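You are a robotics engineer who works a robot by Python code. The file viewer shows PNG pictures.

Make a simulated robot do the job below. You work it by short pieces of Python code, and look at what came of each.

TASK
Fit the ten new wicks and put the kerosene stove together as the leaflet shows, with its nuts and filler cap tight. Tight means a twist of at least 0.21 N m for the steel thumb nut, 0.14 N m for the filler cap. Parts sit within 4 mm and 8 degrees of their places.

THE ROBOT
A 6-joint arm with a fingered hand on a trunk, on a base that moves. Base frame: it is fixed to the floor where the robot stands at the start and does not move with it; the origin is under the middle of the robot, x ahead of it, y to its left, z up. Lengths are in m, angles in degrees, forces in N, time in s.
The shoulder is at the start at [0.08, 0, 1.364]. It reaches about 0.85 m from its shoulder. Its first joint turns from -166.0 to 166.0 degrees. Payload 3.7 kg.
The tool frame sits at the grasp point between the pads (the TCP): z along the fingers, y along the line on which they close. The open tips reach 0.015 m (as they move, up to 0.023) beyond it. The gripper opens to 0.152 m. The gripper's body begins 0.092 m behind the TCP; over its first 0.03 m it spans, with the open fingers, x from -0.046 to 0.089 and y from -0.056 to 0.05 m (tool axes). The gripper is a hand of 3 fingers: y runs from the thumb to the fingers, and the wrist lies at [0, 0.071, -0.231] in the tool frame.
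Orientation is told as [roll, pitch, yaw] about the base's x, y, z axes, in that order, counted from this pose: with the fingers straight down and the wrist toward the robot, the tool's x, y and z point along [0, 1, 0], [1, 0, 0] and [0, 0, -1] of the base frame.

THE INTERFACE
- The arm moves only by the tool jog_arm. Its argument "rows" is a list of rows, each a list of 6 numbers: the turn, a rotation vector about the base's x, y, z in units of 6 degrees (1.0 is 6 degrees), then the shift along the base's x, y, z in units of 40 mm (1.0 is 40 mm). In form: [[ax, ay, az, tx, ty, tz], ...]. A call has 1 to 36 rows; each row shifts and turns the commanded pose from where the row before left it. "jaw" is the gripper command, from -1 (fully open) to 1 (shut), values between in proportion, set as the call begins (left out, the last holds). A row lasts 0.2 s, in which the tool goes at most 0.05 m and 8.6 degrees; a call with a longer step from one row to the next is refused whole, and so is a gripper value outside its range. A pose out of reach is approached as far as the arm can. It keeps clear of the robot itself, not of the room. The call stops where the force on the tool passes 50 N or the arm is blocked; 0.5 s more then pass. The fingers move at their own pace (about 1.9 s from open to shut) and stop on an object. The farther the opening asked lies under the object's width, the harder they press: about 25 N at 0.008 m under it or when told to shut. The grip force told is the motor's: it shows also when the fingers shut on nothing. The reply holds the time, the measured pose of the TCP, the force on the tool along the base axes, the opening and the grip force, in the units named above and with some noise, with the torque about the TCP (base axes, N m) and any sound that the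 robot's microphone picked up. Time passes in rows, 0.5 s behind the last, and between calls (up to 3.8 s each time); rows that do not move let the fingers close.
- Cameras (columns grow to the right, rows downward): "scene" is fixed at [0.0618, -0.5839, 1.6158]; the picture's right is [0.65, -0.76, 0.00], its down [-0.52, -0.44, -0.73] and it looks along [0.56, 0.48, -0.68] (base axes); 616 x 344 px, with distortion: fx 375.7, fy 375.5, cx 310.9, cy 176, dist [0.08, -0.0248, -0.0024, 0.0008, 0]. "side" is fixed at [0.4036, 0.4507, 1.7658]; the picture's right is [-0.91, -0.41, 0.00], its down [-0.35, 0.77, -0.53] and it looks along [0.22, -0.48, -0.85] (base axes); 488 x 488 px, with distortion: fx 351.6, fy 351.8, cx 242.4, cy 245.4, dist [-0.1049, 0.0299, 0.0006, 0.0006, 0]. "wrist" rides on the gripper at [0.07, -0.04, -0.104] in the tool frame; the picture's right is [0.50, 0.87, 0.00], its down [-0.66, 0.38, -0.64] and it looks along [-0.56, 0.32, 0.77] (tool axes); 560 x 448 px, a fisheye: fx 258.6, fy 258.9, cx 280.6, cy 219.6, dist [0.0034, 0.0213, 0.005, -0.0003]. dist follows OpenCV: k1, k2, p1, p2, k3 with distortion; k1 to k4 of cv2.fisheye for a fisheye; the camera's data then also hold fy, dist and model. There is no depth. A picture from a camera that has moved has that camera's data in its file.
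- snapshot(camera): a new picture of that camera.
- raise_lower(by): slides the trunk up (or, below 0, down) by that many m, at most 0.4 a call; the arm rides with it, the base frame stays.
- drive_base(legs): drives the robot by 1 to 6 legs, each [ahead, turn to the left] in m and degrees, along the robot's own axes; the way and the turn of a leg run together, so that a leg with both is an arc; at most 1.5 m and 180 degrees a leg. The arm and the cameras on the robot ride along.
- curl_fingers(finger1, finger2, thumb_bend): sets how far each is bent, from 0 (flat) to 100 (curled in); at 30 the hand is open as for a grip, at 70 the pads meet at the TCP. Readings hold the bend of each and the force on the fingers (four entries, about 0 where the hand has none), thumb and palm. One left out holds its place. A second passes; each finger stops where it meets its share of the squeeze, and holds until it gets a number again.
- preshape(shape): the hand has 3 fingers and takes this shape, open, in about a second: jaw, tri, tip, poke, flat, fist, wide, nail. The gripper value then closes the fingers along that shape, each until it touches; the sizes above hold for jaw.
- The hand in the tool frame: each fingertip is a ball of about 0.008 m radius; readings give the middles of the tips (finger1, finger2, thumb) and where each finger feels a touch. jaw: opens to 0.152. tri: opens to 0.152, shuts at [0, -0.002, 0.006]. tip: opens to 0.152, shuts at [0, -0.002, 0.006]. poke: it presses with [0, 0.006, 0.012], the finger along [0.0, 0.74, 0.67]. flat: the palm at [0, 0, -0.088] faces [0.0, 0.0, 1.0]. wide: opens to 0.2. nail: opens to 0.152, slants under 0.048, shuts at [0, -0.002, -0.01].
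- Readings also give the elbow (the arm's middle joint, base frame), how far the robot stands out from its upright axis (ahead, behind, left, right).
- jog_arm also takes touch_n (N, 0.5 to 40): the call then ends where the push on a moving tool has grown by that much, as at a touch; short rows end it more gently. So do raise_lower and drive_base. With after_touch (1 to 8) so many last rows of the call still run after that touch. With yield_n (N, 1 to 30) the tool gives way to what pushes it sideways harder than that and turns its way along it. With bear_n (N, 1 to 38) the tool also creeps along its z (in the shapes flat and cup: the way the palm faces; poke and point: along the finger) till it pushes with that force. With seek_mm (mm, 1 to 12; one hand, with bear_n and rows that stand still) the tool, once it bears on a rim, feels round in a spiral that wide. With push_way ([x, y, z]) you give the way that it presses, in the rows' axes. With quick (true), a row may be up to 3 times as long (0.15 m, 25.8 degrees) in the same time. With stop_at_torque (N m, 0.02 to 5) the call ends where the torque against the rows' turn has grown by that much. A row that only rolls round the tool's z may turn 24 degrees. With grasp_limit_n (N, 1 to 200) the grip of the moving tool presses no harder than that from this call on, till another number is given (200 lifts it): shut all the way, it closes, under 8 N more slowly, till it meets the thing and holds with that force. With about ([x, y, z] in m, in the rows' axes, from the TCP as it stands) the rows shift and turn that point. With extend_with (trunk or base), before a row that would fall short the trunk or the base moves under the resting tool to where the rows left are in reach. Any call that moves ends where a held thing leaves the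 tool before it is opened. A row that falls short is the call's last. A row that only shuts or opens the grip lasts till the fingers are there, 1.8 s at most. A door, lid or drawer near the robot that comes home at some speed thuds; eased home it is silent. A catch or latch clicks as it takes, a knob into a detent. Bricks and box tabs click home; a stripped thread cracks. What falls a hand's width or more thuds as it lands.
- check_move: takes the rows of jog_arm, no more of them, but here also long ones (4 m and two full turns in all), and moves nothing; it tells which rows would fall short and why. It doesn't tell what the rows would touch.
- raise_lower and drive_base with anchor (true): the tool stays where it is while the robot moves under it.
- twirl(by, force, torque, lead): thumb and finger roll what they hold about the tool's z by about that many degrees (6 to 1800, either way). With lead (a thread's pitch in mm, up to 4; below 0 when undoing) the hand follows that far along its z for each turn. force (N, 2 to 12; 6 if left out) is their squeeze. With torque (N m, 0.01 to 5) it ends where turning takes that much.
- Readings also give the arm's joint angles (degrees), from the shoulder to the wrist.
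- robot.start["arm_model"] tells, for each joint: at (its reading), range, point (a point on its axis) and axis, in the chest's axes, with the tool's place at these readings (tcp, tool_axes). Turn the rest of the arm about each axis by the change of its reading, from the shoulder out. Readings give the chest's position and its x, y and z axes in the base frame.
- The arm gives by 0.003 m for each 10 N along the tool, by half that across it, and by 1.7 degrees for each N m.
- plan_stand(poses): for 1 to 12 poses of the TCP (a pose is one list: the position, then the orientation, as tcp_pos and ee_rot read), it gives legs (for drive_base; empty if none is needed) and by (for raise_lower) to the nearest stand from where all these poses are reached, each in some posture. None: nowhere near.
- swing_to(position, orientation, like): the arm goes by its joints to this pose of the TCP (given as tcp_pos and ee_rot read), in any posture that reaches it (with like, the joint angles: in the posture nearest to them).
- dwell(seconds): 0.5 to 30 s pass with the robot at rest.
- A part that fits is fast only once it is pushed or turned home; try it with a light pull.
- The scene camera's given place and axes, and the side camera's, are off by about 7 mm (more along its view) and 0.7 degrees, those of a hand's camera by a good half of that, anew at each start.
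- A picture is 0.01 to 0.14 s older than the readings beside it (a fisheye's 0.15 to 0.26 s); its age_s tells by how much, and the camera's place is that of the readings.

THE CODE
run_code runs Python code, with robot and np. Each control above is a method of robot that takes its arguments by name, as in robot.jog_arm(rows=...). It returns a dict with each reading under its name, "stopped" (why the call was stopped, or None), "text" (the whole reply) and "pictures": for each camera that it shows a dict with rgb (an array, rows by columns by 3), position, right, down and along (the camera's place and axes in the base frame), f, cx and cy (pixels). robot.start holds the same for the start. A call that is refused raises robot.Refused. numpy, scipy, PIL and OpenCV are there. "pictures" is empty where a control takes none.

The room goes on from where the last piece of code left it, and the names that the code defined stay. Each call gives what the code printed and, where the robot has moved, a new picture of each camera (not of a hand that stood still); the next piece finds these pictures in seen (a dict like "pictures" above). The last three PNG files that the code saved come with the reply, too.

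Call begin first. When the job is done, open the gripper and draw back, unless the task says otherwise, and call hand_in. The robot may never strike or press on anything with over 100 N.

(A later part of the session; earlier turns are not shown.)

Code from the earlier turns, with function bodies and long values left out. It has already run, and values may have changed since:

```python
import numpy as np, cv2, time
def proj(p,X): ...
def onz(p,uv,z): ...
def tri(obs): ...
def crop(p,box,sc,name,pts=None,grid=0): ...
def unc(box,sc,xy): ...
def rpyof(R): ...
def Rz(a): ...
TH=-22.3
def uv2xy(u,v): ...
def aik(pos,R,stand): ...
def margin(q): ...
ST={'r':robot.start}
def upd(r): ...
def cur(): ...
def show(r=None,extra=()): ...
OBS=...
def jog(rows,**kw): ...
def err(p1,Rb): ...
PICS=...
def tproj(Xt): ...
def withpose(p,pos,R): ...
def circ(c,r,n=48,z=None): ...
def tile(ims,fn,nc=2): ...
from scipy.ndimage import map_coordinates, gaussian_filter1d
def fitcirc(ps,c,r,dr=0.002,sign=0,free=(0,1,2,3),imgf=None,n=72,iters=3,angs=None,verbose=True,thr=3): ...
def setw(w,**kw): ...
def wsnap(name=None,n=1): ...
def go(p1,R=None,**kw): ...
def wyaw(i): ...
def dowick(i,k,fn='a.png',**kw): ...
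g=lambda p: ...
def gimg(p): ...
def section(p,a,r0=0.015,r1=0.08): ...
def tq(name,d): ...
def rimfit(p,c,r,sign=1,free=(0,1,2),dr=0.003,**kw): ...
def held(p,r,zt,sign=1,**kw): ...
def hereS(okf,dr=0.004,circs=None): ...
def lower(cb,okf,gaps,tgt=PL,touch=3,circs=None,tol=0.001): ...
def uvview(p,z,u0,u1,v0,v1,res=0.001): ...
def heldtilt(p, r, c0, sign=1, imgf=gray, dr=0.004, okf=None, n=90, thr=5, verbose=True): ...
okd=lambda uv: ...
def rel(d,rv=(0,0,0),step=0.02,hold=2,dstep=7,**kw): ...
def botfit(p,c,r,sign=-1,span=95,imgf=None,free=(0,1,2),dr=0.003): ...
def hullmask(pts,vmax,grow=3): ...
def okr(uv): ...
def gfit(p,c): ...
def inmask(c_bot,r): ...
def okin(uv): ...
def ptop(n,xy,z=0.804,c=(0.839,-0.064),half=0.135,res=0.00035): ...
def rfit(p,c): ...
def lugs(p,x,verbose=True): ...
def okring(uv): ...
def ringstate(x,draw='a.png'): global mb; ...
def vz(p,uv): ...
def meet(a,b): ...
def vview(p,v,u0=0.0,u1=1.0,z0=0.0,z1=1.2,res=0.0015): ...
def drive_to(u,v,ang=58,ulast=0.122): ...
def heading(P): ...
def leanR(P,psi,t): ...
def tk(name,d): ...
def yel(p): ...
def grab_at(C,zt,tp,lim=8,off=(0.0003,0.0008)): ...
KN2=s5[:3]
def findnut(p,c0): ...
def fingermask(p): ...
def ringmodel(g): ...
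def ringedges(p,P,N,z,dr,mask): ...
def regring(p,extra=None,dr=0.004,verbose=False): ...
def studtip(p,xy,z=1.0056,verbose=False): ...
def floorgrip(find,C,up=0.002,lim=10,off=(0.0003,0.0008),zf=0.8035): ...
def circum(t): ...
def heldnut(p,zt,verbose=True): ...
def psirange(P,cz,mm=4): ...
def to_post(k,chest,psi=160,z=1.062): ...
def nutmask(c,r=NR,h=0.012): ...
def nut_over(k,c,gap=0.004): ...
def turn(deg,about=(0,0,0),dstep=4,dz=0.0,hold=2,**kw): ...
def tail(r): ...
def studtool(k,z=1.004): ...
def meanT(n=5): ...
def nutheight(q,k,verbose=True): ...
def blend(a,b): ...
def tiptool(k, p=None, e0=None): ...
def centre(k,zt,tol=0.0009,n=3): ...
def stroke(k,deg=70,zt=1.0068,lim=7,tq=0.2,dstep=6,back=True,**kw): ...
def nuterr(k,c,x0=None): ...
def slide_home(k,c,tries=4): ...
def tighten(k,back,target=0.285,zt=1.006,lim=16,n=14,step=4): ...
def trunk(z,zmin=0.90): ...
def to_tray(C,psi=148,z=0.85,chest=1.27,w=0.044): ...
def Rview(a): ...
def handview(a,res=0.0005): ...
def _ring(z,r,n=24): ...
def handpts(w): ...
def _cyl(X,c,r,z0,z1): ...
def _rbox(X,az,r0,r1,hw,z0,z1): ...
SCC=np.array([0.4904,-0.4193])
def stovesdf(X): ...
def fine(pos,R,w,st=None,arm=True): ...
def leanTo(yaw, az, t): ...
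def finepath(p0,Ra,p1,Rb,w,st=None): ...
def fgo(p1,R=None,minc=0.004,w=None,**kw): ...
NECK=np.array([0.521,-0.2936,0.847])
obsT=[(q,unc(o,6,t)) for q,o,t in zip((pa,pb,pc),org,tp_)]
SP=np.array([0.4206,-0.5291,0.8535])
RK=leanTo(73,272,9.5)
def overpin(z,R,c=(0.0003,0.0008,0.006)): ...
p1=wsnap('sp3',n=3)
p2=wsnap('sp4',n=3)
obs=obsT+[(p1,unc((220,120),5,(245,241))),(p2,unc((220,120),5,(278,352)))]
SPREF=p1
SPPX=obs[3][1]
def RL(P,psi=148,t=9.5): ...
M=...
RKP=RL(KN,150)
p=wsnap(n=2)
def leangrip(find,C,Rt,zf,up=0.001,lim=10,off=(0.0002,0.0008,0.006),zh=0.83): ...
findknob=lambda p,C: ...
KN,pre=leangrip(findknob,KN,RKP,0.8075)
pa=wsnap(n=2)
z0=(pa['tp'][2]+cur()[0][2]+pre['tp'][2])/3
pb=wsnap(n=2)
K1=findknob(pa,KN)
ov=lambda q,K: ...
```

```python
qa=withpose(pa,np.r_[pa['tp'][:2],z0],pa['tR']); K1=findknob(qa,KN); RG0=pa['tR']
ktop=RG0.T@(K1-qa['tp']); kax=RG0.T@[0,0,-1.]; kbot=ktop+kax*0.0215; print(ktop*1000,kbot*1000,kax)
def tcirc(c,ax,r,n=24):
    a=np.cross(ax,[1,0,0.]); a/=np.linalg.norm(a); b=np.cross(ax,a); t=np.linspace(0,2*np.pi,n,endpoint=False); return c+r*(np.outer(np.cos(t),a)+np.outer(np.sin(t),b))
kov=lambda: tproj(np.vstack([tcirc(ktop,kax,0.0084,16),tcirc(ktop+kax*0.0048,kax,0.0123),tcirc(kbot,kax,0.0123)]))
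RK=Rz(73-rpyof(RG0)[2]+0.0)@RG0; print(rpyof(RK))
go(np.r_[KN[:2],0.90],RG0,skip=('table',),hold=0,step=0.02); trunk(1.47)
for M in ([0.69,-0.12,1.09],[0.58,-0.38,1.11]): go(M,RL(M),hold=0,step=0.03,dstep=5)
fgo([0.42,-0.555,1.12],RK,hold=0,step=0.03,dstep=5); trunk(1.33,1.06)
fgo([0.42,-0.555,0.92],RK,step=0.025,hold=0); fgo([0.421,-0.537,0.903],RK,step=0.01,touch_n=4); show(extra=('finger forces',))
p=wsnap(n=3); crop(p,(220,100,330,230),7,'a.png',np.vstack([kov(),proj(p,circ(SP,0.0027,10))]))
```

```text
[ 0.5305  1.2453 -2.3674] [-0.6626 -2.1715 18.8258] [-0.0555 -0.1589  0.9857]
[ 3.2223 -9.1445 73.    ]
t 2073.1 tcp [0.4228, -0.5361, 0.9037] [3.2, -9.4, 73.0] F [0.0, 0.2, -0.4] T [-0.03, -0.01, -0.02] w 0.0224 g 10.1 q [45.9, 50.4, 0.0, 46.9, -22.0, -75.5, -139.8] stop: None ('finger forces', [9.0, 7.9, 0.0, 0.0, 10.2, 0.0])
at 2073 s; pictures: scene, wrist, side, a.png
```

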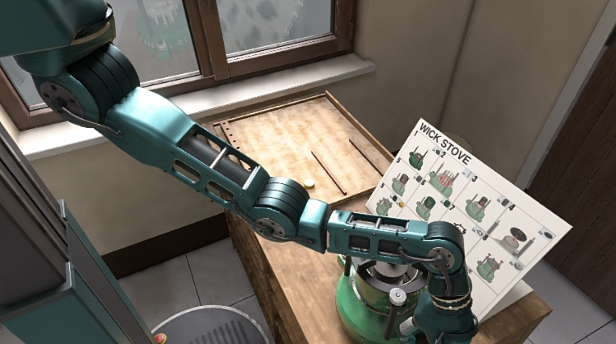

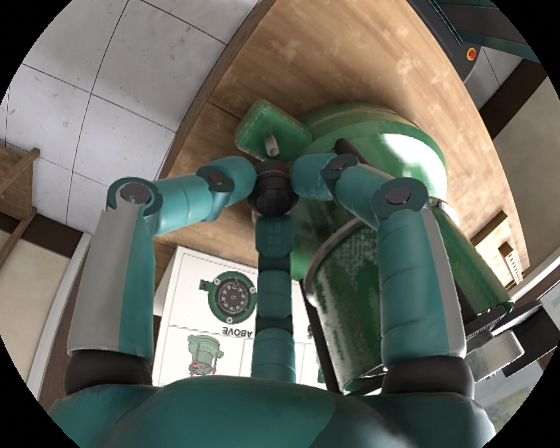

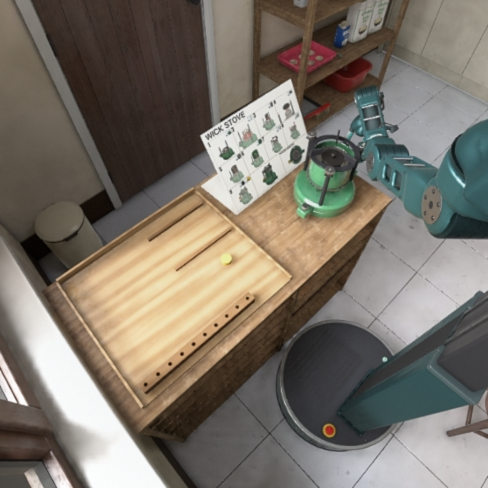

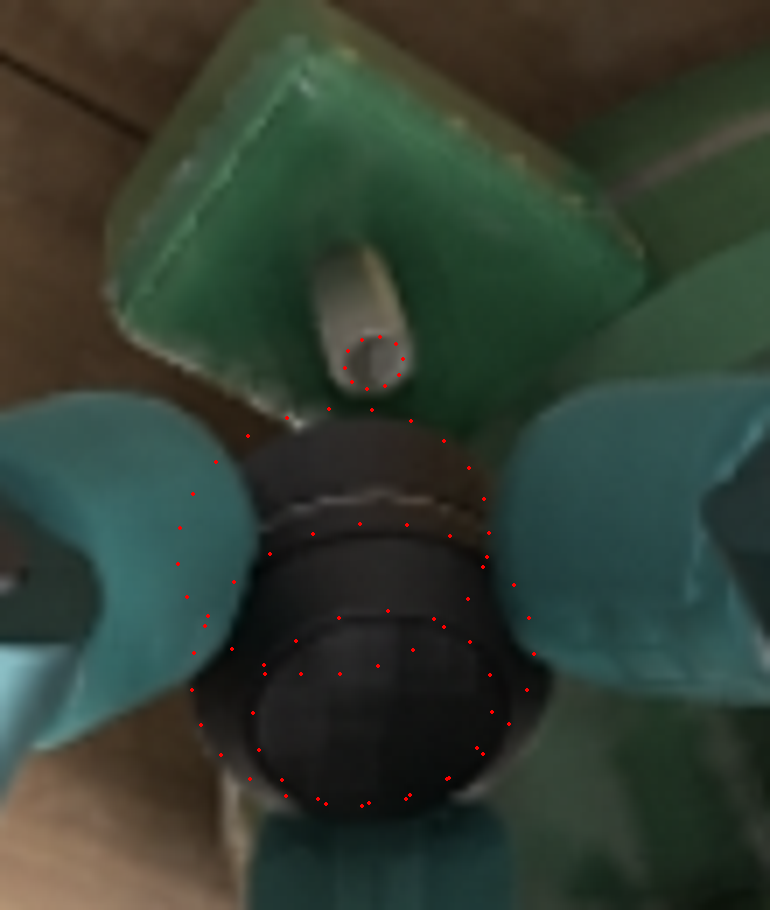

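```python
def kpose(x):
    t=ktop+np.array([x[0],x[1],x[4]]); b=kbot+np.array([x[2],x[3],x[4]]); a=(b-t)/np.linalg.norm(b-t); return t,a,t+a*0.0215
def kview(q,x=np.zeros(5)):
    # knob's side unrolled is not needed: show a brightened crop with the model
    t,a,b=kpose(x); rgb=np.clip((q['rgb']/255.)**0.55*255,0,255).astype(np.uint8)
    return crop(rgb,(240,150,305,222),11,None,tproj(np.vstack([tcirc(t,a,0.0086,24),tcirc(t+a*0.0042,a,0.0122,36),tcirc(t+a*0.0088,a,0.0122,36),tcirc(b,a,0.0122,36)])))
tile([kview(pa),kview(p)],'a.png',2)
```

```text
at 2073 s; pictures: a.png
```

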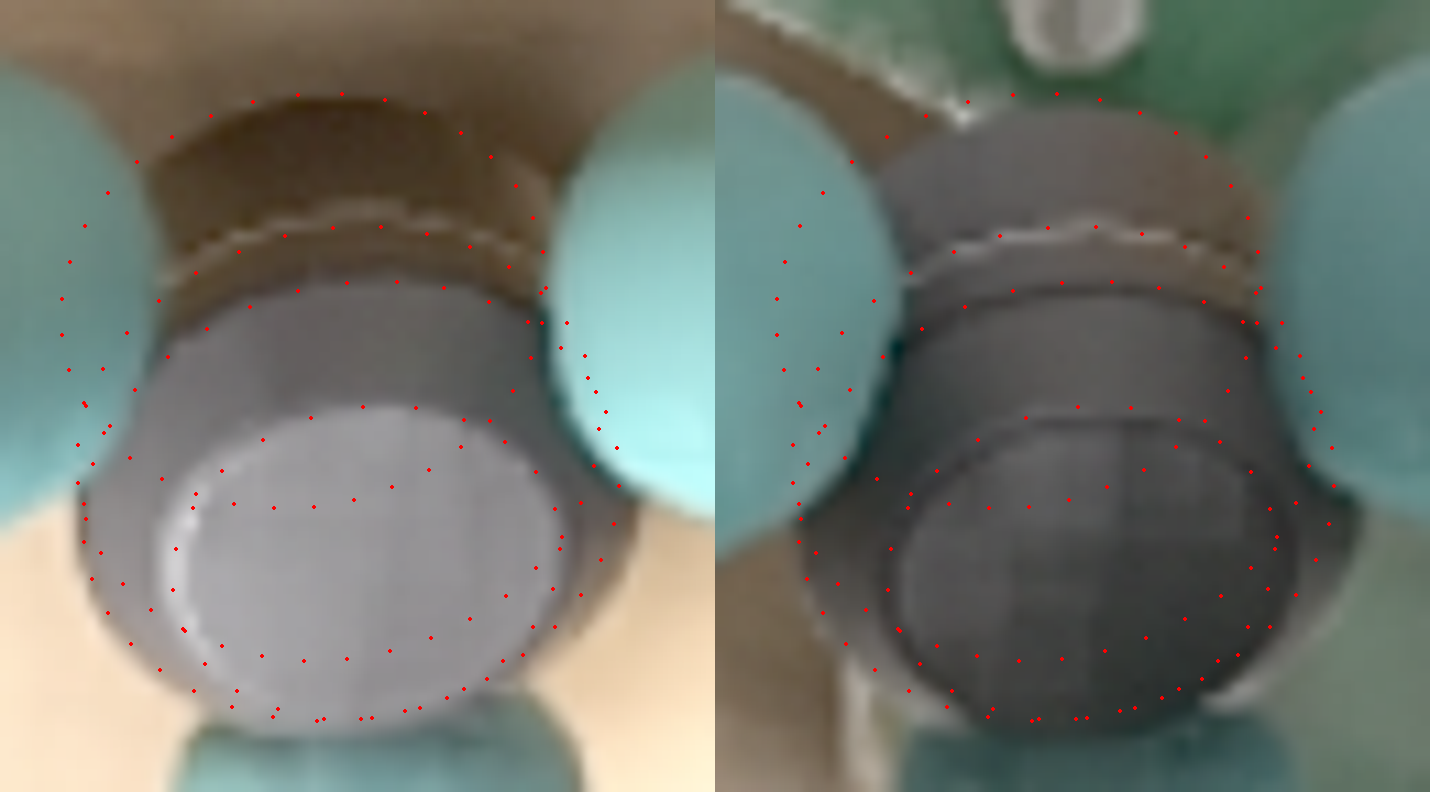

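```python
xk=np.array([-0.0003,0.0009,0.0004,0.0023,0]); t_,a_,b_=kpose(xk); print(b_*1000,np.degrees(np.arccos(-(cur()[1]@a_)[2])))
from scipy.ndimage import gaussian_filter
def hp(q):
    if 'hp' not in q:
        a=np.log(q['rgb'].astype(np.float32)+12); q['hp']=np.stack([gaussian_filter(a[...,c],0.8)-gaussian_filter(a[...,c],4) for c in range(3)],-1)
    return q['hp']
def refpts(ref,regions):
    P=[];V=[]
    for (x0,y0,x1,y1),z,mk in regions:
        uv=np.array([[u,v] for u in range(x0,x1) for v in range(y0,y1)],float)
        if mk is not None: uv=uv[mk(uv)]
        P.append(onz(ref,uv,z)); V.append(hp(ref)[uv[:,1].astype(int),uv[:,0].astype(int)])
    return P,V
def match(p,RP,mask=None,rng=0.003,verbose=False,wts=None):
    P,V=RP; H=hp(p); ok=[]
    for X in P:
        uv=proj(p,X); o=(uv[:,0]>8)&(uv[:,0]<550)&(uv[:,1]>8)&(uv[:,1]<440)
        if mask is not None: o&=cv2.dilate(mask,np.ones((11,11),np.uint8))[np.clip(uv[:,1],0,447).astype(int),np.clip(uv[:,0],0,559).astype(int)]==0
        ok.append(o)
    def sc(x):
        out=[]
        for X,v,o in zip(P,V,ok):
            uv=proj(p,X[o]+x); I=np.stack([map_coordinates(H[...,c],[uv[:,1],uv[:,0]],order=1) for c in range(3)],-1); a=v[o]
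            out.append((I*a).sum()/np.sqrt((I*I).sum()*(a*a).sum()+1e-12))
        return np.array(out)
    g=np.arange(-rng,rng+1e-6,0.001); x=max((np.array([a,b,0]) for a in g for b in g),key=lambda x:sc(x).sum())
    from scipy.optimize import minimize
    o=minimize(lambda y:-sc(y/1000).sum()+0.004*y[2]**2,x*1000,method='Nelder-Mead',options=dict(initial_simplex=x*1000+np.vstack([np.zeros(3),np.eye(3)*0.7]),xatol=0.03,fatol=1e-5))
    x=o.x/1000; q=withpose(p,p['tp']-x,p['tR']); q['shift']=x; q['ncc']=sc(x)
    if verbose: print('match',(x*1000).round(2),q['ncc'].round(2),[int(k.sum()) for k in ok])
    return q
SPR=onz(SPREF,SPPX,0.854)[0]; print(SPR)
def bossmask(uv):
    X=onz(SPREF,uv,0.833); U=(X-np.r_[SPR[:2],0])@Rz(238); return (U[:,0]>-0.012)&(U[:,0]<0.027)&(abs(U[:,1])<0.023)&(np.hypot(U[:,0],U[:,1])>0.007)&(uv[:,1]<146)
def woodmask(uv):
    X=onz(SPREF,uv,0.78); U=X@Rz(TH); return (U[:,0]>0.435)&(np.hypot(*(X[:,:2]-SCC).T)>0.135)&(U[:,1]>-0.385)&(uv[:,1]<105)
RPK=refpts(SPREF,[((225,95,320,150),0.833,bossmask),((220,15,420,105),0.78,woodmask)])
for k in ('sp0','sp2','sp4'):
    q=match(PICS[k],RPK,verbose=True); print('  tip px',proj(q,SPR)[0].round(1))
print([o[1].round(1) for o in obs])
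q=match(p,RPK,verbose=True)
tile([kview(p,xk),crop(p,(220,90,330,200),7,None,proj(q,np.vstack([circ(SPR,0.0027,10)])))],'a.png',2)
```

```text
[-0.2674  0.109  19.0302] 4.375978144011877
[ 0.4215 -0.5284  0.854 ]
match [-0.44 -1.22 -0.36] [0.59 0.73] [2130, 14056]
  tip px [292.8 154.6]
match [-1.06 -1.83 -1.21] [0.77 0.71] [2130, 14056]
  tip px [282.8 165.2]
match [-1.21 -0.53 -1.47] [0.61 0.93] [2130, 14056]
  tip px [274.8 187.5]
[array([295., 155.]), array([330.5, 221.5]), array([283.8, 164.8]), array([268.5, 167.7]), array([275.1, 189.9])]
match [-0.19 -0.95 -1.  ] [0.77 0.71] [2130, 14056]
at 2073 s; pictures: a.png
```

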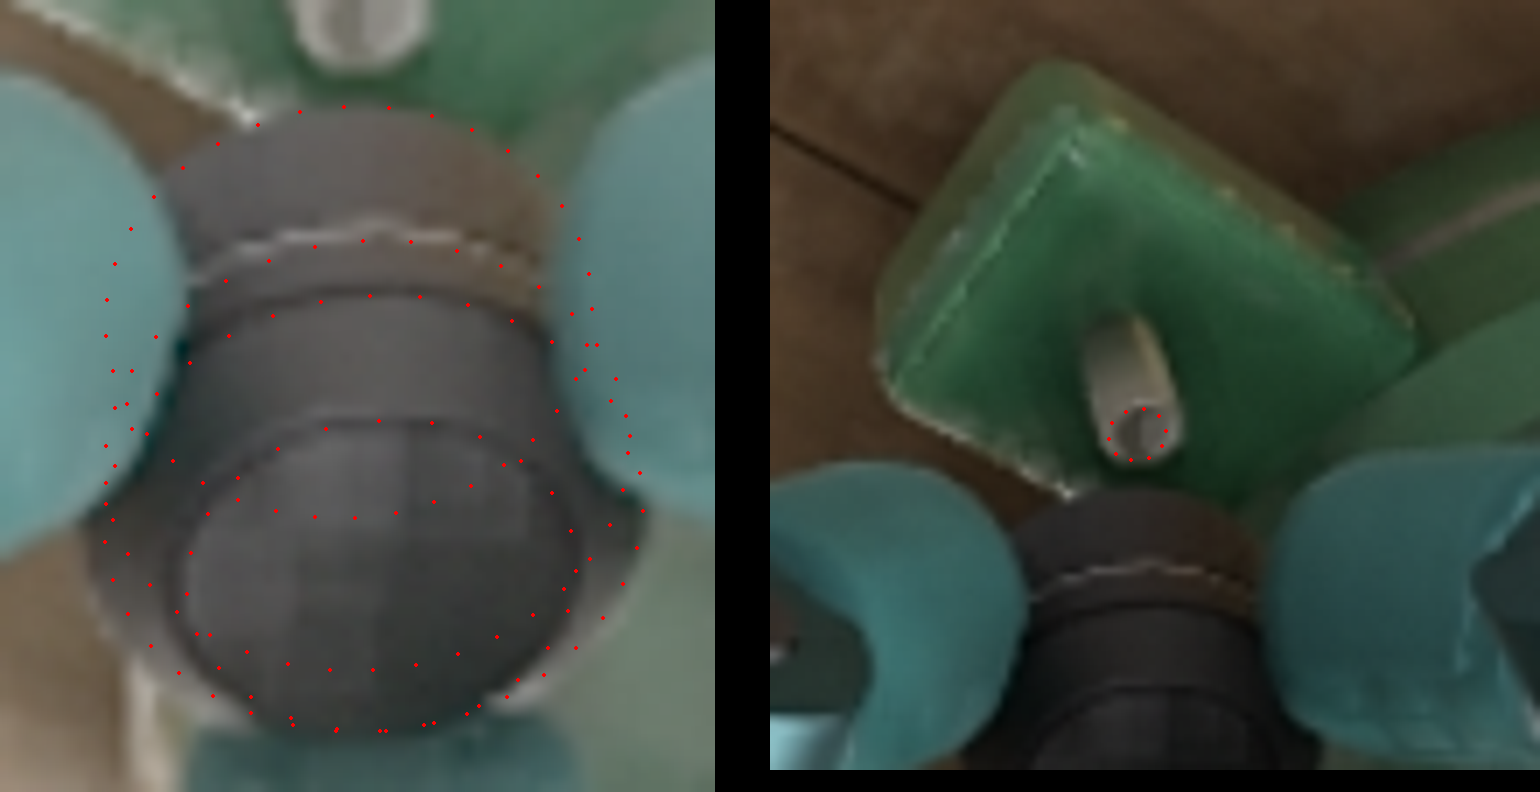

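```python
xk=np.array([-0.00045,0.0007,0.00015,0.0019,0]); t_,a_,kb=kpose(xk)
def kmask():
    pts=tproj(np.vstack([tcirc(t_,a_,0.013),tcirc(kb,a_,0.013)])); m=np.zeros((448,560),np.uint8); cv2.fillConvexPoly(m,cv2.convexHull(pts.astype(np.int32)),1); m[150:]=1; return m
def kerr():
    q=match(wsnap(),RPK,kmask()); 
    if q['ncc'].min()<0.4: raise RuntimeError('match %s'%q['ncc'])
    return q,SPR-(q['tp']+q['tR']@kb)
for it in range(7):
    q,d=kerr(); print('  d',(d*1000).round(1),q['ncc'].round(2))
    if np.hypot(*d[:2])<0.0007 and -0.007<d[2]<-0.002: break
    mv=np.array([d[0]*.85,d[1]*.85,d[2]+(0.012 if d[2]<-0.02 else 0.004)]); f=fine(cur()[0]+mv,cur()[1],0.023)
    assert f[1]>0.001,f
    r=rel(mv,step=0.006,hold=3,touch_n=3)
    if r['stopped']: show(); break
im0=kview(q,xk)
r=rel([d[0]*.5,d[1]*.5,-0.022],step=0.002,touch_n=2.5,hold=0); show(extra=('finger forces',)); print(tail(r))
r=upd(robot.dwell(seconds=0.6)); print(r['mean force'],r['torque'])
q,d=kerr(); print(d*1000,q['ncc']); tile([im0,kview(q,xk)],'a.png')
```

```text
d [ -2.5   4.7 -30.2] [0.76 0.7 ]
  d [ -0.5   0.5 -12.2] [0.86 0.61]
  d [-0.4 -1.7 -3. ] [0.85 0.76]
  d [ 1.7  0.5 -6.2] [0.82 0.64]
  d [-0.2  0.1 -2.9] [0.85 0.57]
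t 2080.6 tcp [0.4193, -0.5321, 0.8723] [3.1, -9.3, 73.3] F [0.6, 0.0, 0.0] T [-0.01, 0.05, 0.0] w 0.0224 g 10.1 q [46.0, 49.5, 0.0, 41.7, -22.7, -69.9, -137.5] stop: stopped in row 5: the force on the tool changed by as much as was asked; the commanded pose now lies on the row's line, as far along as the tool got ('finger forces', [9.7, 8.3, 0.1, 0.1, 10.4, 0.1])
stopped in row 5: the force on the tool changed by as much as was asked; the commanded pose now lies on the row's line, as far along as the tool got
[-0.2, -0.26, 0.06] [-0.01, -0.01, 0.01]
[-1.3659 -0.0412  1.5088] [0.8623 0.5741]
at 2081 s; pictures: scene, wrist, side, a.png
```

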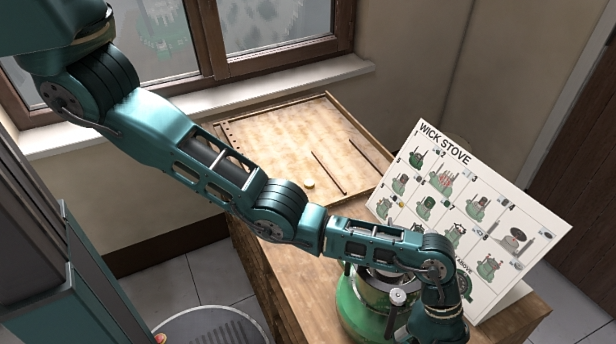

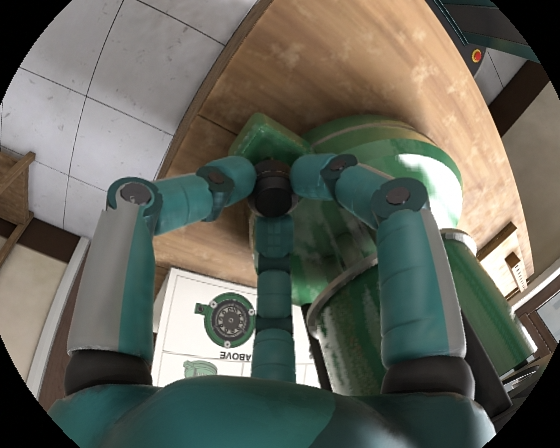

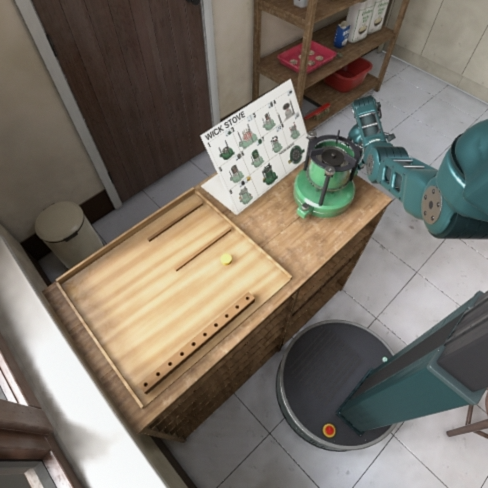

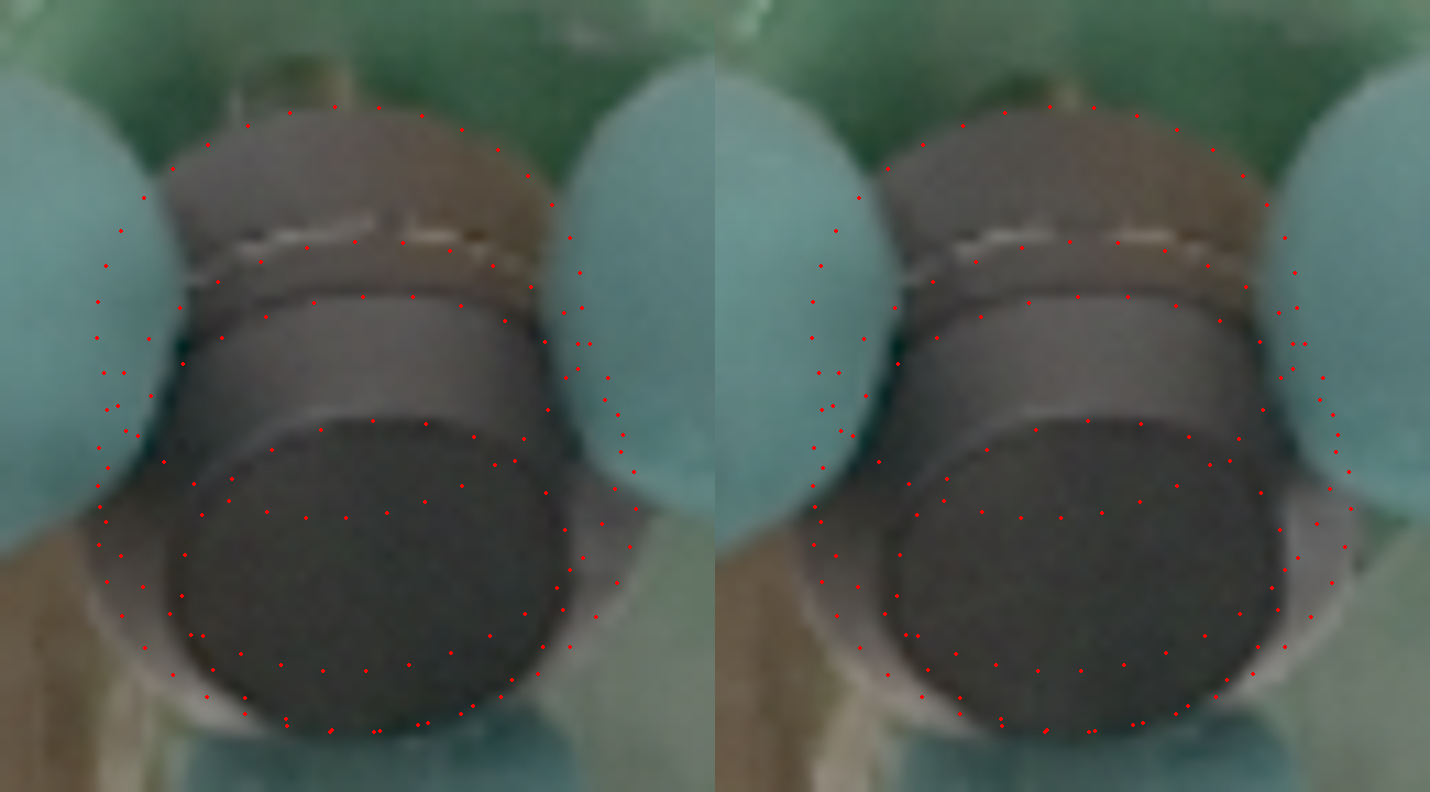

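```python
r=rel([-0.0012,0,0.0005],hold=3); q,d=kerr(); print(d*1000,ST['r']['mean force'])
r=rel([d[0]*.5,d[1]*.5,-0.016],step=0.0015,touch_n=3.5,hold=0); show(extra=('finger forces',)); print(tail(r))
r=upd(robot.dwell(seconds=0.6)); print(r['mean force'],r['torque'])
q,d=kerr(); print(d*1000,q['ncc']); kview(q,xk).save('a.png')
```

```text
[-0.8777 -1.012   2.0619] [0.07, -0.17, -0.2]
t 2085.1 tcp [0.4203, -0.5309, 0.8599] [3.2, -9.2, 73.2] F [0.2, 1.3, -1.4] T [-0.04, -0.01, 0.03] w 0.0224 g 10.2 q [45.9, 49.3, 0.0, 39.9, -23.0, -67.9, -136.5] stop: stopped in row 10: the force on the tool changed by as much as was asked; the commanded pose now lies on the row's line, as far along as the tool got ('finger forces', [9.3, 8.4, 0.0, 0.1, 10.3, 0.0])
heard: snap / stopped in row 10: the force on the tool changed by as much as was asked; the commanded pose now lies on the row's line, as far along as the tool got
[1.1, 1.7, -1.09] [-0.01, 0.0, 0.02]
[-0.946  -1.6758 12.5908] [0.817  0.7486]
at 2086 s; pictures: scene, wrist, side, a.png
```

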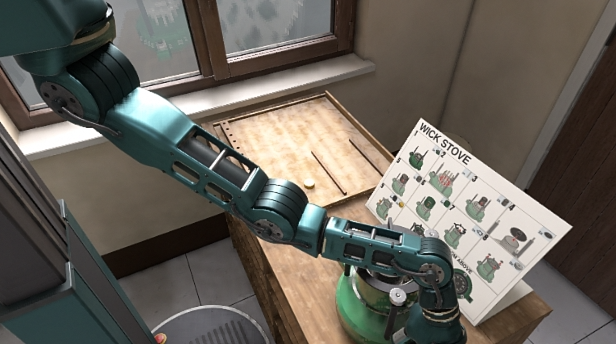

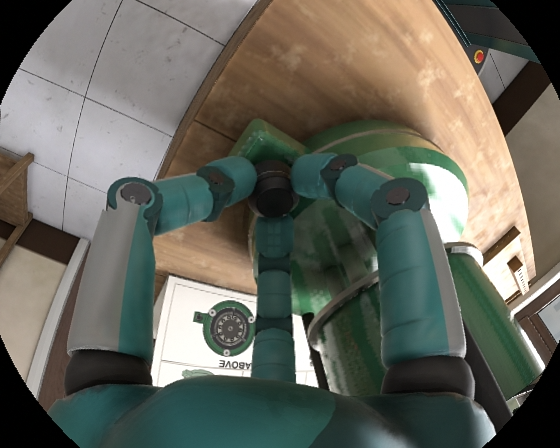

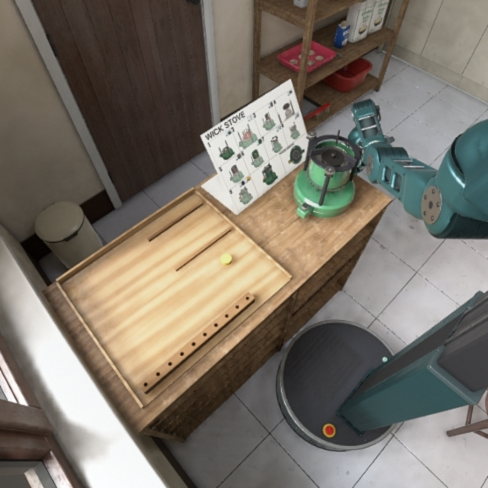

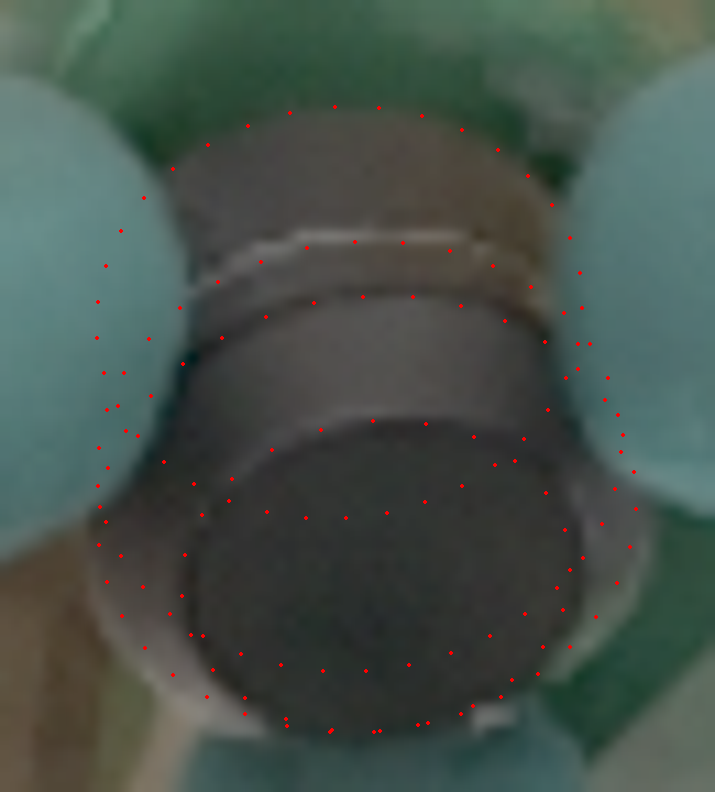

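```python
r=rel([0.0004,0.0006,-0.008],step=0.001,touch_n=10,hold=0); show(extra=('finger forces',)); print(tail(r))
r=upd(robot.dwell(seconds=0.6)); print(r['mean force']); q1,d=kerr(); print('pressed',d*1000)
r=rel([0,0,0.008],step=0.0007,touch_n=max(r['mean force'][2],0)+3.5,hold=0); show(extra=('finger forces',)); print(tail(r))
r=upd(robot.dwell(seconds=0.6)); print(r['mean force']); q2,d=kerr(); print('pulled',d*1000)
tile([kview(q1,xk),kview(q2,xk)],'a.png')
```

```text
t 2088.0 tcp [0.4204, -0.5312, 0.8594] [3.3, -9.2, 73.2] F [-0.2, 3.8, 2.3] T [-0.05, -0.01, 0.01] w 0.0223 g 10.2 q [45.9, 49.9, 0.0, 38.2, -23.3, -67.1, -136.1] stop: stopped in row 9: the force on the tool changed by as much as was asked; the commanded pose now lies on the row's line, as far along as the tool got ('finger forces', [10.0, 8.6, 0.0, 0.1, 9.8, 0.0])
stopped in row 9: the force on the tool changed by as much as was asked; the commanded pose now lies on the row's line, as far along as the tool got
[-0.23, 3.35, 2.74]
pressed [-1.0269 -1.3787 12.9088]
t 2091.0 tcp [0.4202, -0.5311, 0.86] [3.3, -9.2, 73.2] F [0.2, 2.1, -1.7] T [-0.05, -0.03, 0.02] w 0.0221 g 9.9 q [45.9, 49.2, 0.0, 40.0, -23.0, -68.0, -136.6] stop: stopped in row 10: the force on the tool changed by as much as was asked; the commanded pose now lies on the row's line, as far along as the tool got ('finger forces', [9.7, 7.6, 0.0, 0.0, 8.4, 0.0])
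stopped in row 10: the force on the tool changed by as much as was asked; the commanded pose now lies on the row's line, as far along as the tool got
[0.41, 2.8, -2.04]
pulled [-0.9193 -1.5109 12.6775]
at 2092 s; pictures: scene, wrist, side, a.png
```

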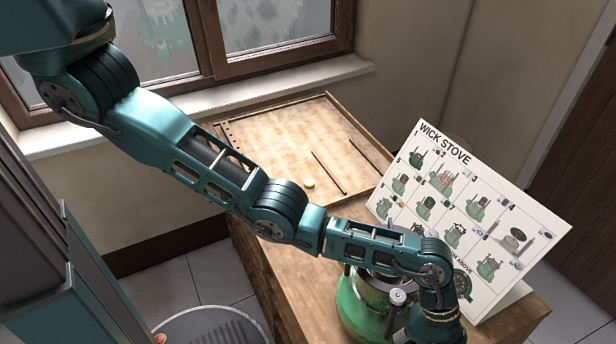

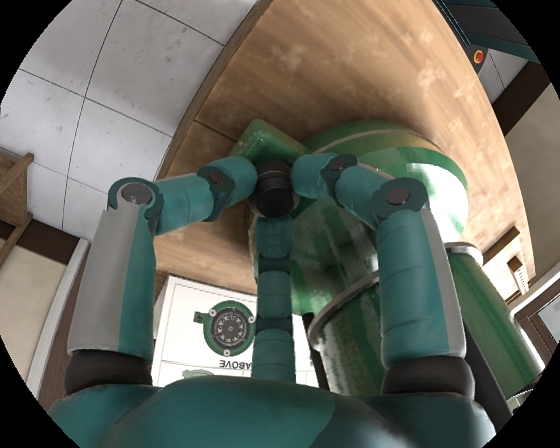

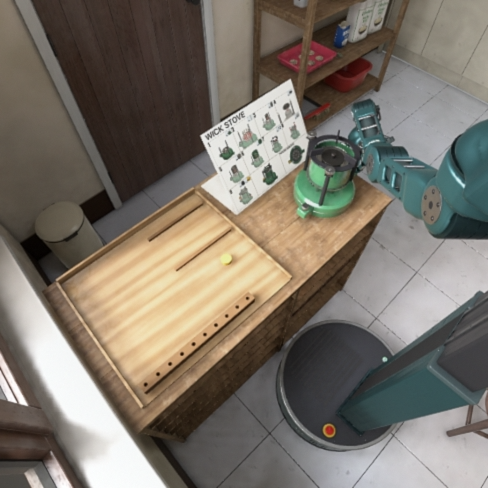

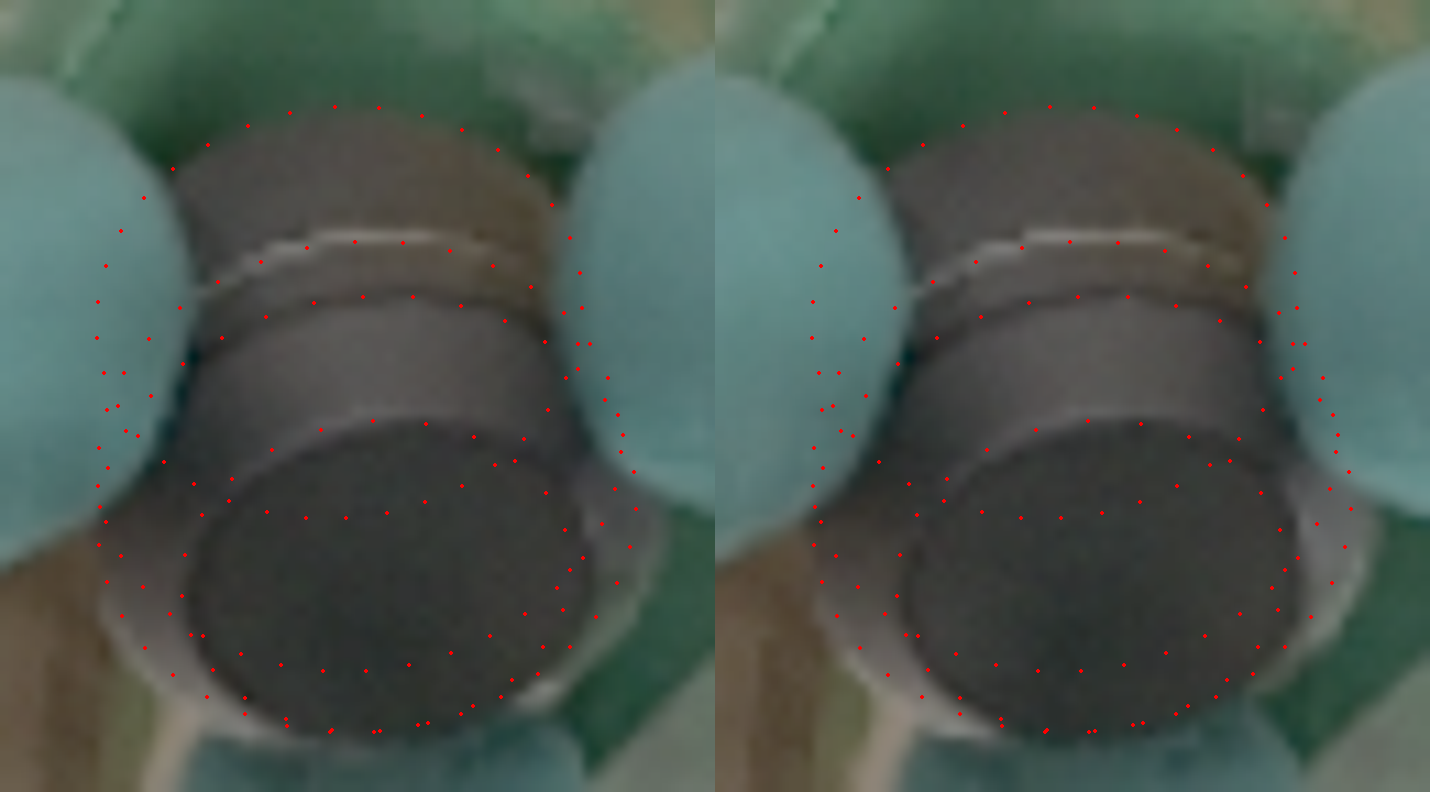

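```python
rel([0,0.0008,0],hold=1)
r=jog([[0]*6]*8,bear_n=14,push_way=[0,0,-1]); show(extra=('mean force','finger forces')); print(tail(r)); q1,d=kerr(); print('pressed',d*1000)
r=rel([0,0,0.003],step=0.001,hold=2); print(r['mean force'])
setw(0.036); r=upd(robot.dwell(seconds=0.5)); q2=match(wsnap(n=3),RPK,kmask(),verbose=True); show(extra=('mean force',))
fgo(cur()[0]+[0,0,0.024],step=0.006,minc=0.001,touch_n=3); fgo([0.405,-0.575,0.895],leanTo(80,272,7),step=0.01,minc=0.001); p3=wsnap('knob_on',n=3)
q3=match(p3,RPK,None,verbose=True)
def kw(q,z): return proj(q,np.vstack([circ(np.r_[SPR[:2],z],0.0086,16),circ(np.r_[SPR[:2],z-0.0042],0.0125,24),circ(np.r_[SPR[:2],z-0.0215],0.0122,24)]))
u,v=proj(q3,SPR)[0].astype(int); br=lambda q: np.clip((q['rgb']/255.)**0.6*255,0,255).astype(np.uint8)
tile([kview(q1,xk),crop(br(q2),(235,140,315,225),9,None,kw(q2,0.8627)),crop(br(q3),(u-45,v-50,u+35,v+35),9,None,kw(q3,0.8627))],'a.png',3)
```

```text
t 2094.6 tcp [0.4193, -0.5299, 0.8574] [3.1, -9.0, 73.3] F [-1.1, 5.4, 14.1] T [0.01, 0.02, 0.06] w 0.0233 g 10.0 q [45.9, 50.5, 0.0, 36.3, -23.5, -65.7, -135.6] stop: None ('mean force', [-0.86, 5.18, 11.45]) ('finger forces', [11.5, 8.7, 0.1, 0.1, 7.9, 0.1])

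pressed [-1.1179 -0.9361 14.4625]
[0.08, 6.31, 9.8]
match [ 0.65 -0.66 -2.82] [0.71 0.56] [768, 14056]
t 2098.6 tcp [0.4206, -0.5335, 0.8566] [3.3, -9.4, 73.2] F [0.5, -0.1, 0.9] T [-0.02, -0.01, 0.01] w 0.0371 g 0.0 q [46.0, 50.5, 0.0, 36.5, -23.4, -65.9, -135.7] stop: None ('mean force', [0.02, -0.09, 0.0])
match [-0.64 -0.62  0.09] [0.18 0.77] [2130, 14056]
at 2102 s; pictures: scene, wrist, side
```

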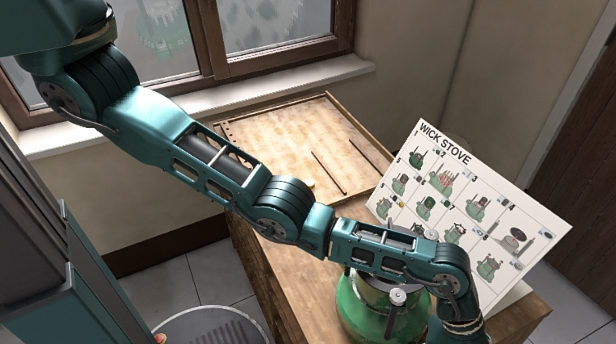

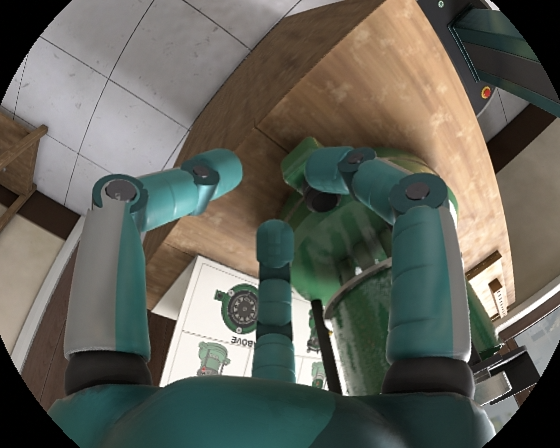

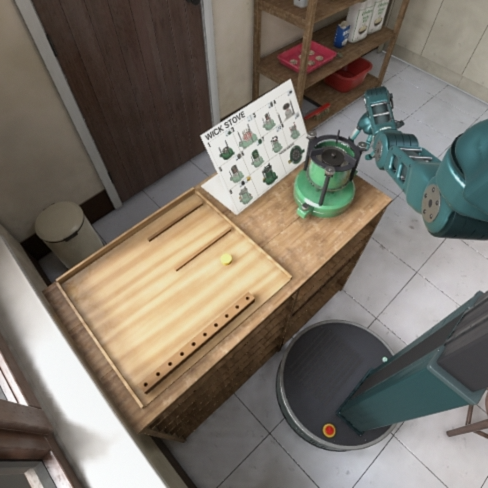

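```python
fgo([0.42,-0.55,0.905],RK,step=0.01); p4=wsnap('knob_on2',n=3); 
RPW=([RPK[0][1]],[RPK[1][1]])
km=np.zeros((448,560),np.uint8); cv2.fillConvexPoly(km,cv2.convexHull(kw(p4,0.8627).astype(np.int32)),1)
q4=match(p4,RPK,km,verbose=True); u,v=proj(q4,SPR)[0].astype(int)
tile([crop(br(q2),(235,140,315,225),7,None,kw(q2,0.8627)),crop(br(q4),(u-45,v-50,u+35,v+35),7,None,kw(q4,0.8627)),crop(br(q4),(u-45,v-50,u+35,v+35),7,None)],'a.png',3)
```

```text
match [ 0.33 -1.06 -0.21] [0.51 0.71] [1662, 14056]
at 2103 s; pictures: scene, wrist, side, a.png
```

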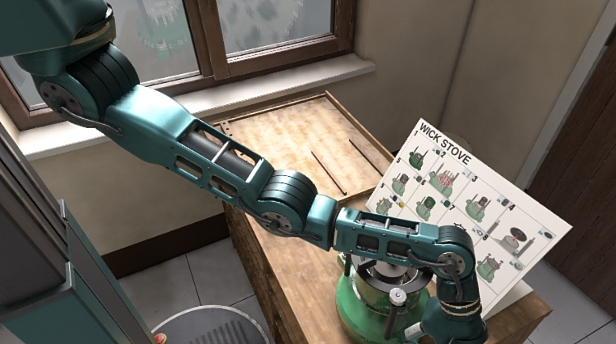

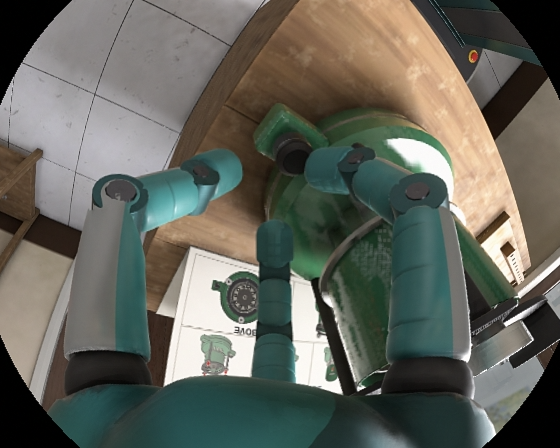

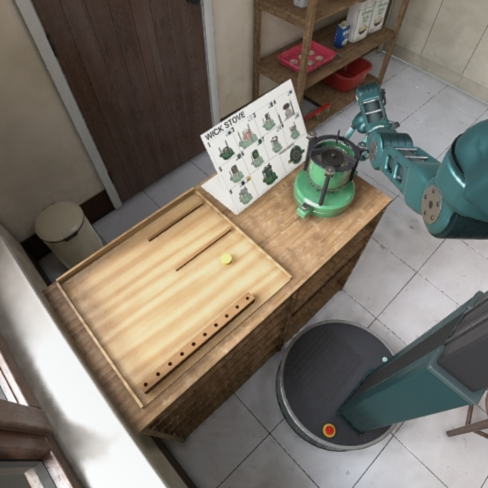

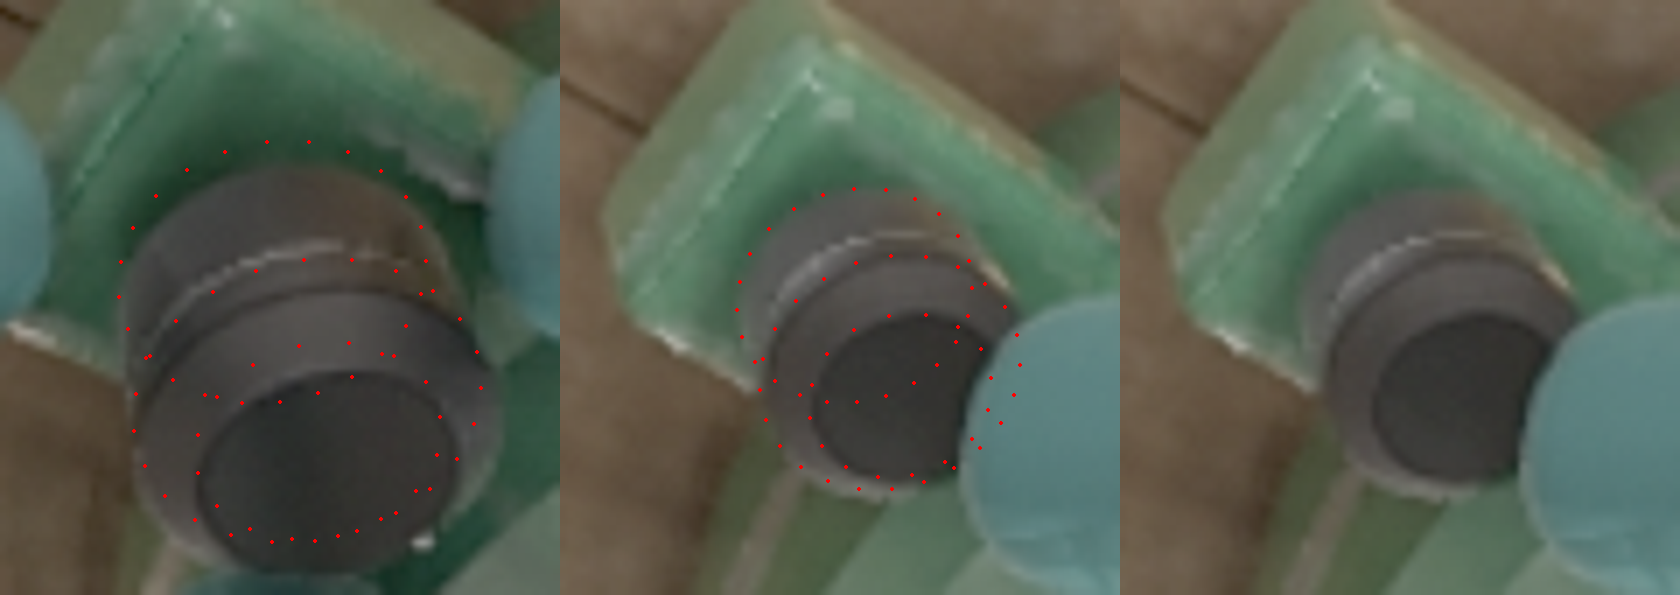

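```python
fgo([0.42,-0.557,0.93],RK,step=0.015,hold=0); fgo([0.42,-0.555,1.08],RK,hold=0); trunk(1.47)
OBS['knob']=(SPR[0],SPR[1],0.013,0.863)
# hand-only clearance at the neck against yaw and lean
for t in (5,7,9):
    print('lean',t)
    for az in (35,50):
        print('  az',az,' '.join('%d:%.0f/%.0f'%(y,fine(np.r_[NECK[:2],0.853]-leanTo(y,az,t)@[0,0,0.006]*[1,1,0],leanTo(y,az,t),0.042,arm=False)[1]*1000,fine(np.r_[NECK[:2],0.868]-leanTo(y,az,t)@[0,0,0.006]*[1,1,0],leanTo(y,az,t),0.032,arm=False)[1]*1000) for y in list(range(-40,91,10))+list(range(200,271,10))))
print(fine(np.r_[NECK[:2],0.853],leanTo(0,40,8),0.042,arm=False),fine(np.r_[NECK[:2],0.853],leanTo(65,40,8),0.042,arm=False))
```

```text
lean 5
  az 35 -40:-6/-4 -30:-3/-1 -20:-2/1 -10:1/1 0:2/1 10:3/1 20:-0/-0 30:-10/-10 40:-14/-13 50:-4/-4 60:-3/-1 70:-6/-4 80:-6/-4 90:-6/-11 200:-6/-4 210:-3/-1 220:-2/1 230:1/1 240:2/1 250:3/1 260:-0/-0 270:-10/-10
  az 50 -40:-5/-3 -30:-3/-0 -20:-1/1 -10:1/1 0:3/1 10:4/1 20:0/1 30:-9/-9 40:-15/-14 50:-5/-5 60:-2/0 70:-5/-3 80:-5/-3 90:-6/-10 200:-5/-3 210:-3/-0 220:-1/1 230:1/1 240:3/1 250:4/1 260:0/1 270:-9/-9
lean 7
  az 35 -40:-4/-2 -30:-3/1 -20:-1/1 -10:1/1 0:3/1 10:4/1 20:0/0 30:-10/-9 40:-13/-12 50:-4/-3 60:-2/0 70:-4/-2 80:-4/-6 90:-7/-11 200:-4/-2 210:-3/1 220:-1/1 230:1/1 240:3/1 250:4/1 260:0/0 270:-10/-9
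  az 50 -40:-3/-1 -30:-2/1 -20:-1/3 -10:2/3 0:3/3 10:4/3 20:1/2 30:-8/-8 40:-15/-13 50:-5/-5 60:-1/2 70:-3/-1 80:-3/-3 90:-7/-9 200:-3/-1 210:-2/1 220:-1/3 230:2/3 240:3/3 250:4/3 260:1/2 270:-8/-8
lean 9
  az 35 -40:-3/-1 -30:-2/2 -20:-1/5 -10:1/5 0:3/5 10:4/5 20:1/1 30:-9/-8 40:-12/-10 50:-3/-2 60:-1/2 70:-3/-1 80:-4/-9 90:-7/-15 200:-3/-1 210:-2/2 220:-1/5 230:1/5 240:3/5 250:4/5 260:1/1 270:-9/-8
  az 50 -40:-2/1 -30:-1/3 -20:-0/5 -10:2/5 0:4/5 10:5/5 20:2/3 30:-7/-6 40:-13/-11 50:-5/-4 60:-1/3 70:-2/1 80:-2/-5 90:-6/-11 200:-2/1 210:-1/3 220:-0/5 230:2/5 240:4/5 250:5/5 260:2/3 270:-7/-6
(99, 0.002857913477757946, 'tank:finger', None) (99, -0.002765738974183715, 'drum:finger', None)
at 2108 s; pictures: scene, wrist, side
```

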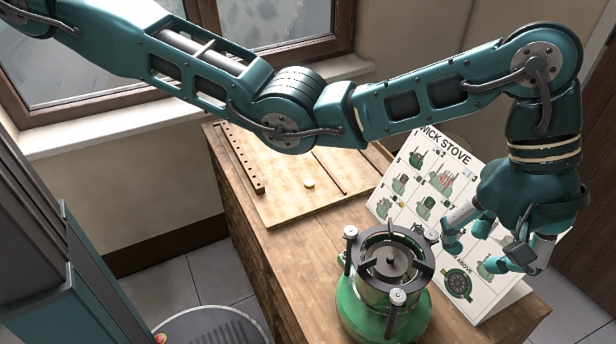

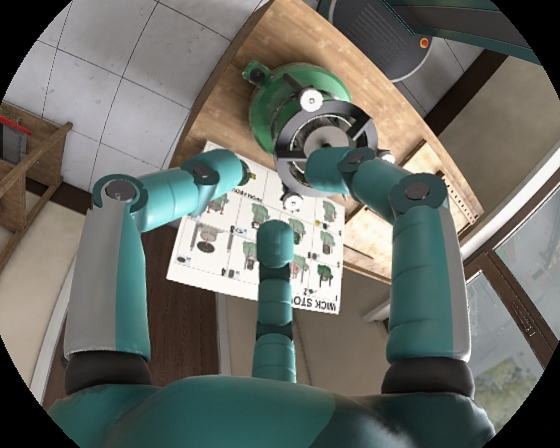

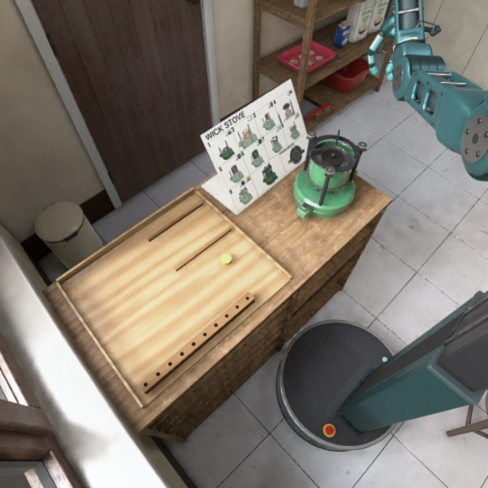

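```python
def Rcap(y,y0=0,az=50,t=8): return leanTo(y,az+(y-y0),t)
res=[]
for fam in (0,240):
  for v in np.arange(-0.62,0.46,0.04):
    for u in (0.10,0.145):
      for h in (-70,-35,0,35,70):
        b=uv2xy(u,v)
        for cz in np.arange(1.2,1.48,0.045):
            ms=[]
            for y in (20,-5,-28):
              for z in (0.853,0.875):
                R=Rcap(fam+y,fam); q=aik(np.r_[NECK[:2],z],R,[b[0],b[1],TH+h,cz])
                ms.append(-99 if q is None else min(margin(q),q[3]-22))
              if min(ms)<0: break
            if min(ms)>0: res.append((round(min(ms),1),fam,round(v,2),u,h,round(cz,3)))
for fam in (0,240):
    L=sorted([r_ for r_ in res if r_[1]==fam],reverse=True); print(fam,len(L)); print(np.array(L[:14]))
```

```text
0 0
[]
240 556
[[ 29.1   240.     -0.3     0.145  35.      1.47 ]
 [ 28.8   240.     -0.18    0.145 -35.      1.47 ]
 [ 28.    240.     -0.22    0.1   -35.      1.425]
 [ 27.7   240.     -0.26    0.145  35.      1.47 ]
 [ 27.6   240.     -0.22    0.145 -35.      1.47 ]
 [ 27.4   240.     -0.18    0.1     0.      1.47 ]
 [ 27.3   240.     -0.34    0.145  70.      1.425]
 [ 27.2   240.     -0.22    0.145   0.      1.47 ]
 [ 27.    240.     -0.26    0.145   0.      1.47 ]
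 [ 27.    240.     -0.3     0.1    35.      1.425]
 [ 26.3   240.     -0.18    0.145 -70.      1.425]
 [ 26.    240.     -0.26    0.1     0.      1.425]
 [ 25.9   240.     -0.1     0.145 -70.      1.47 ]
 [ 25.4   240.     -0.22    0.145  70.      1.47 ]]
at 2108 s; pictures: none, as the robot has not moved
```

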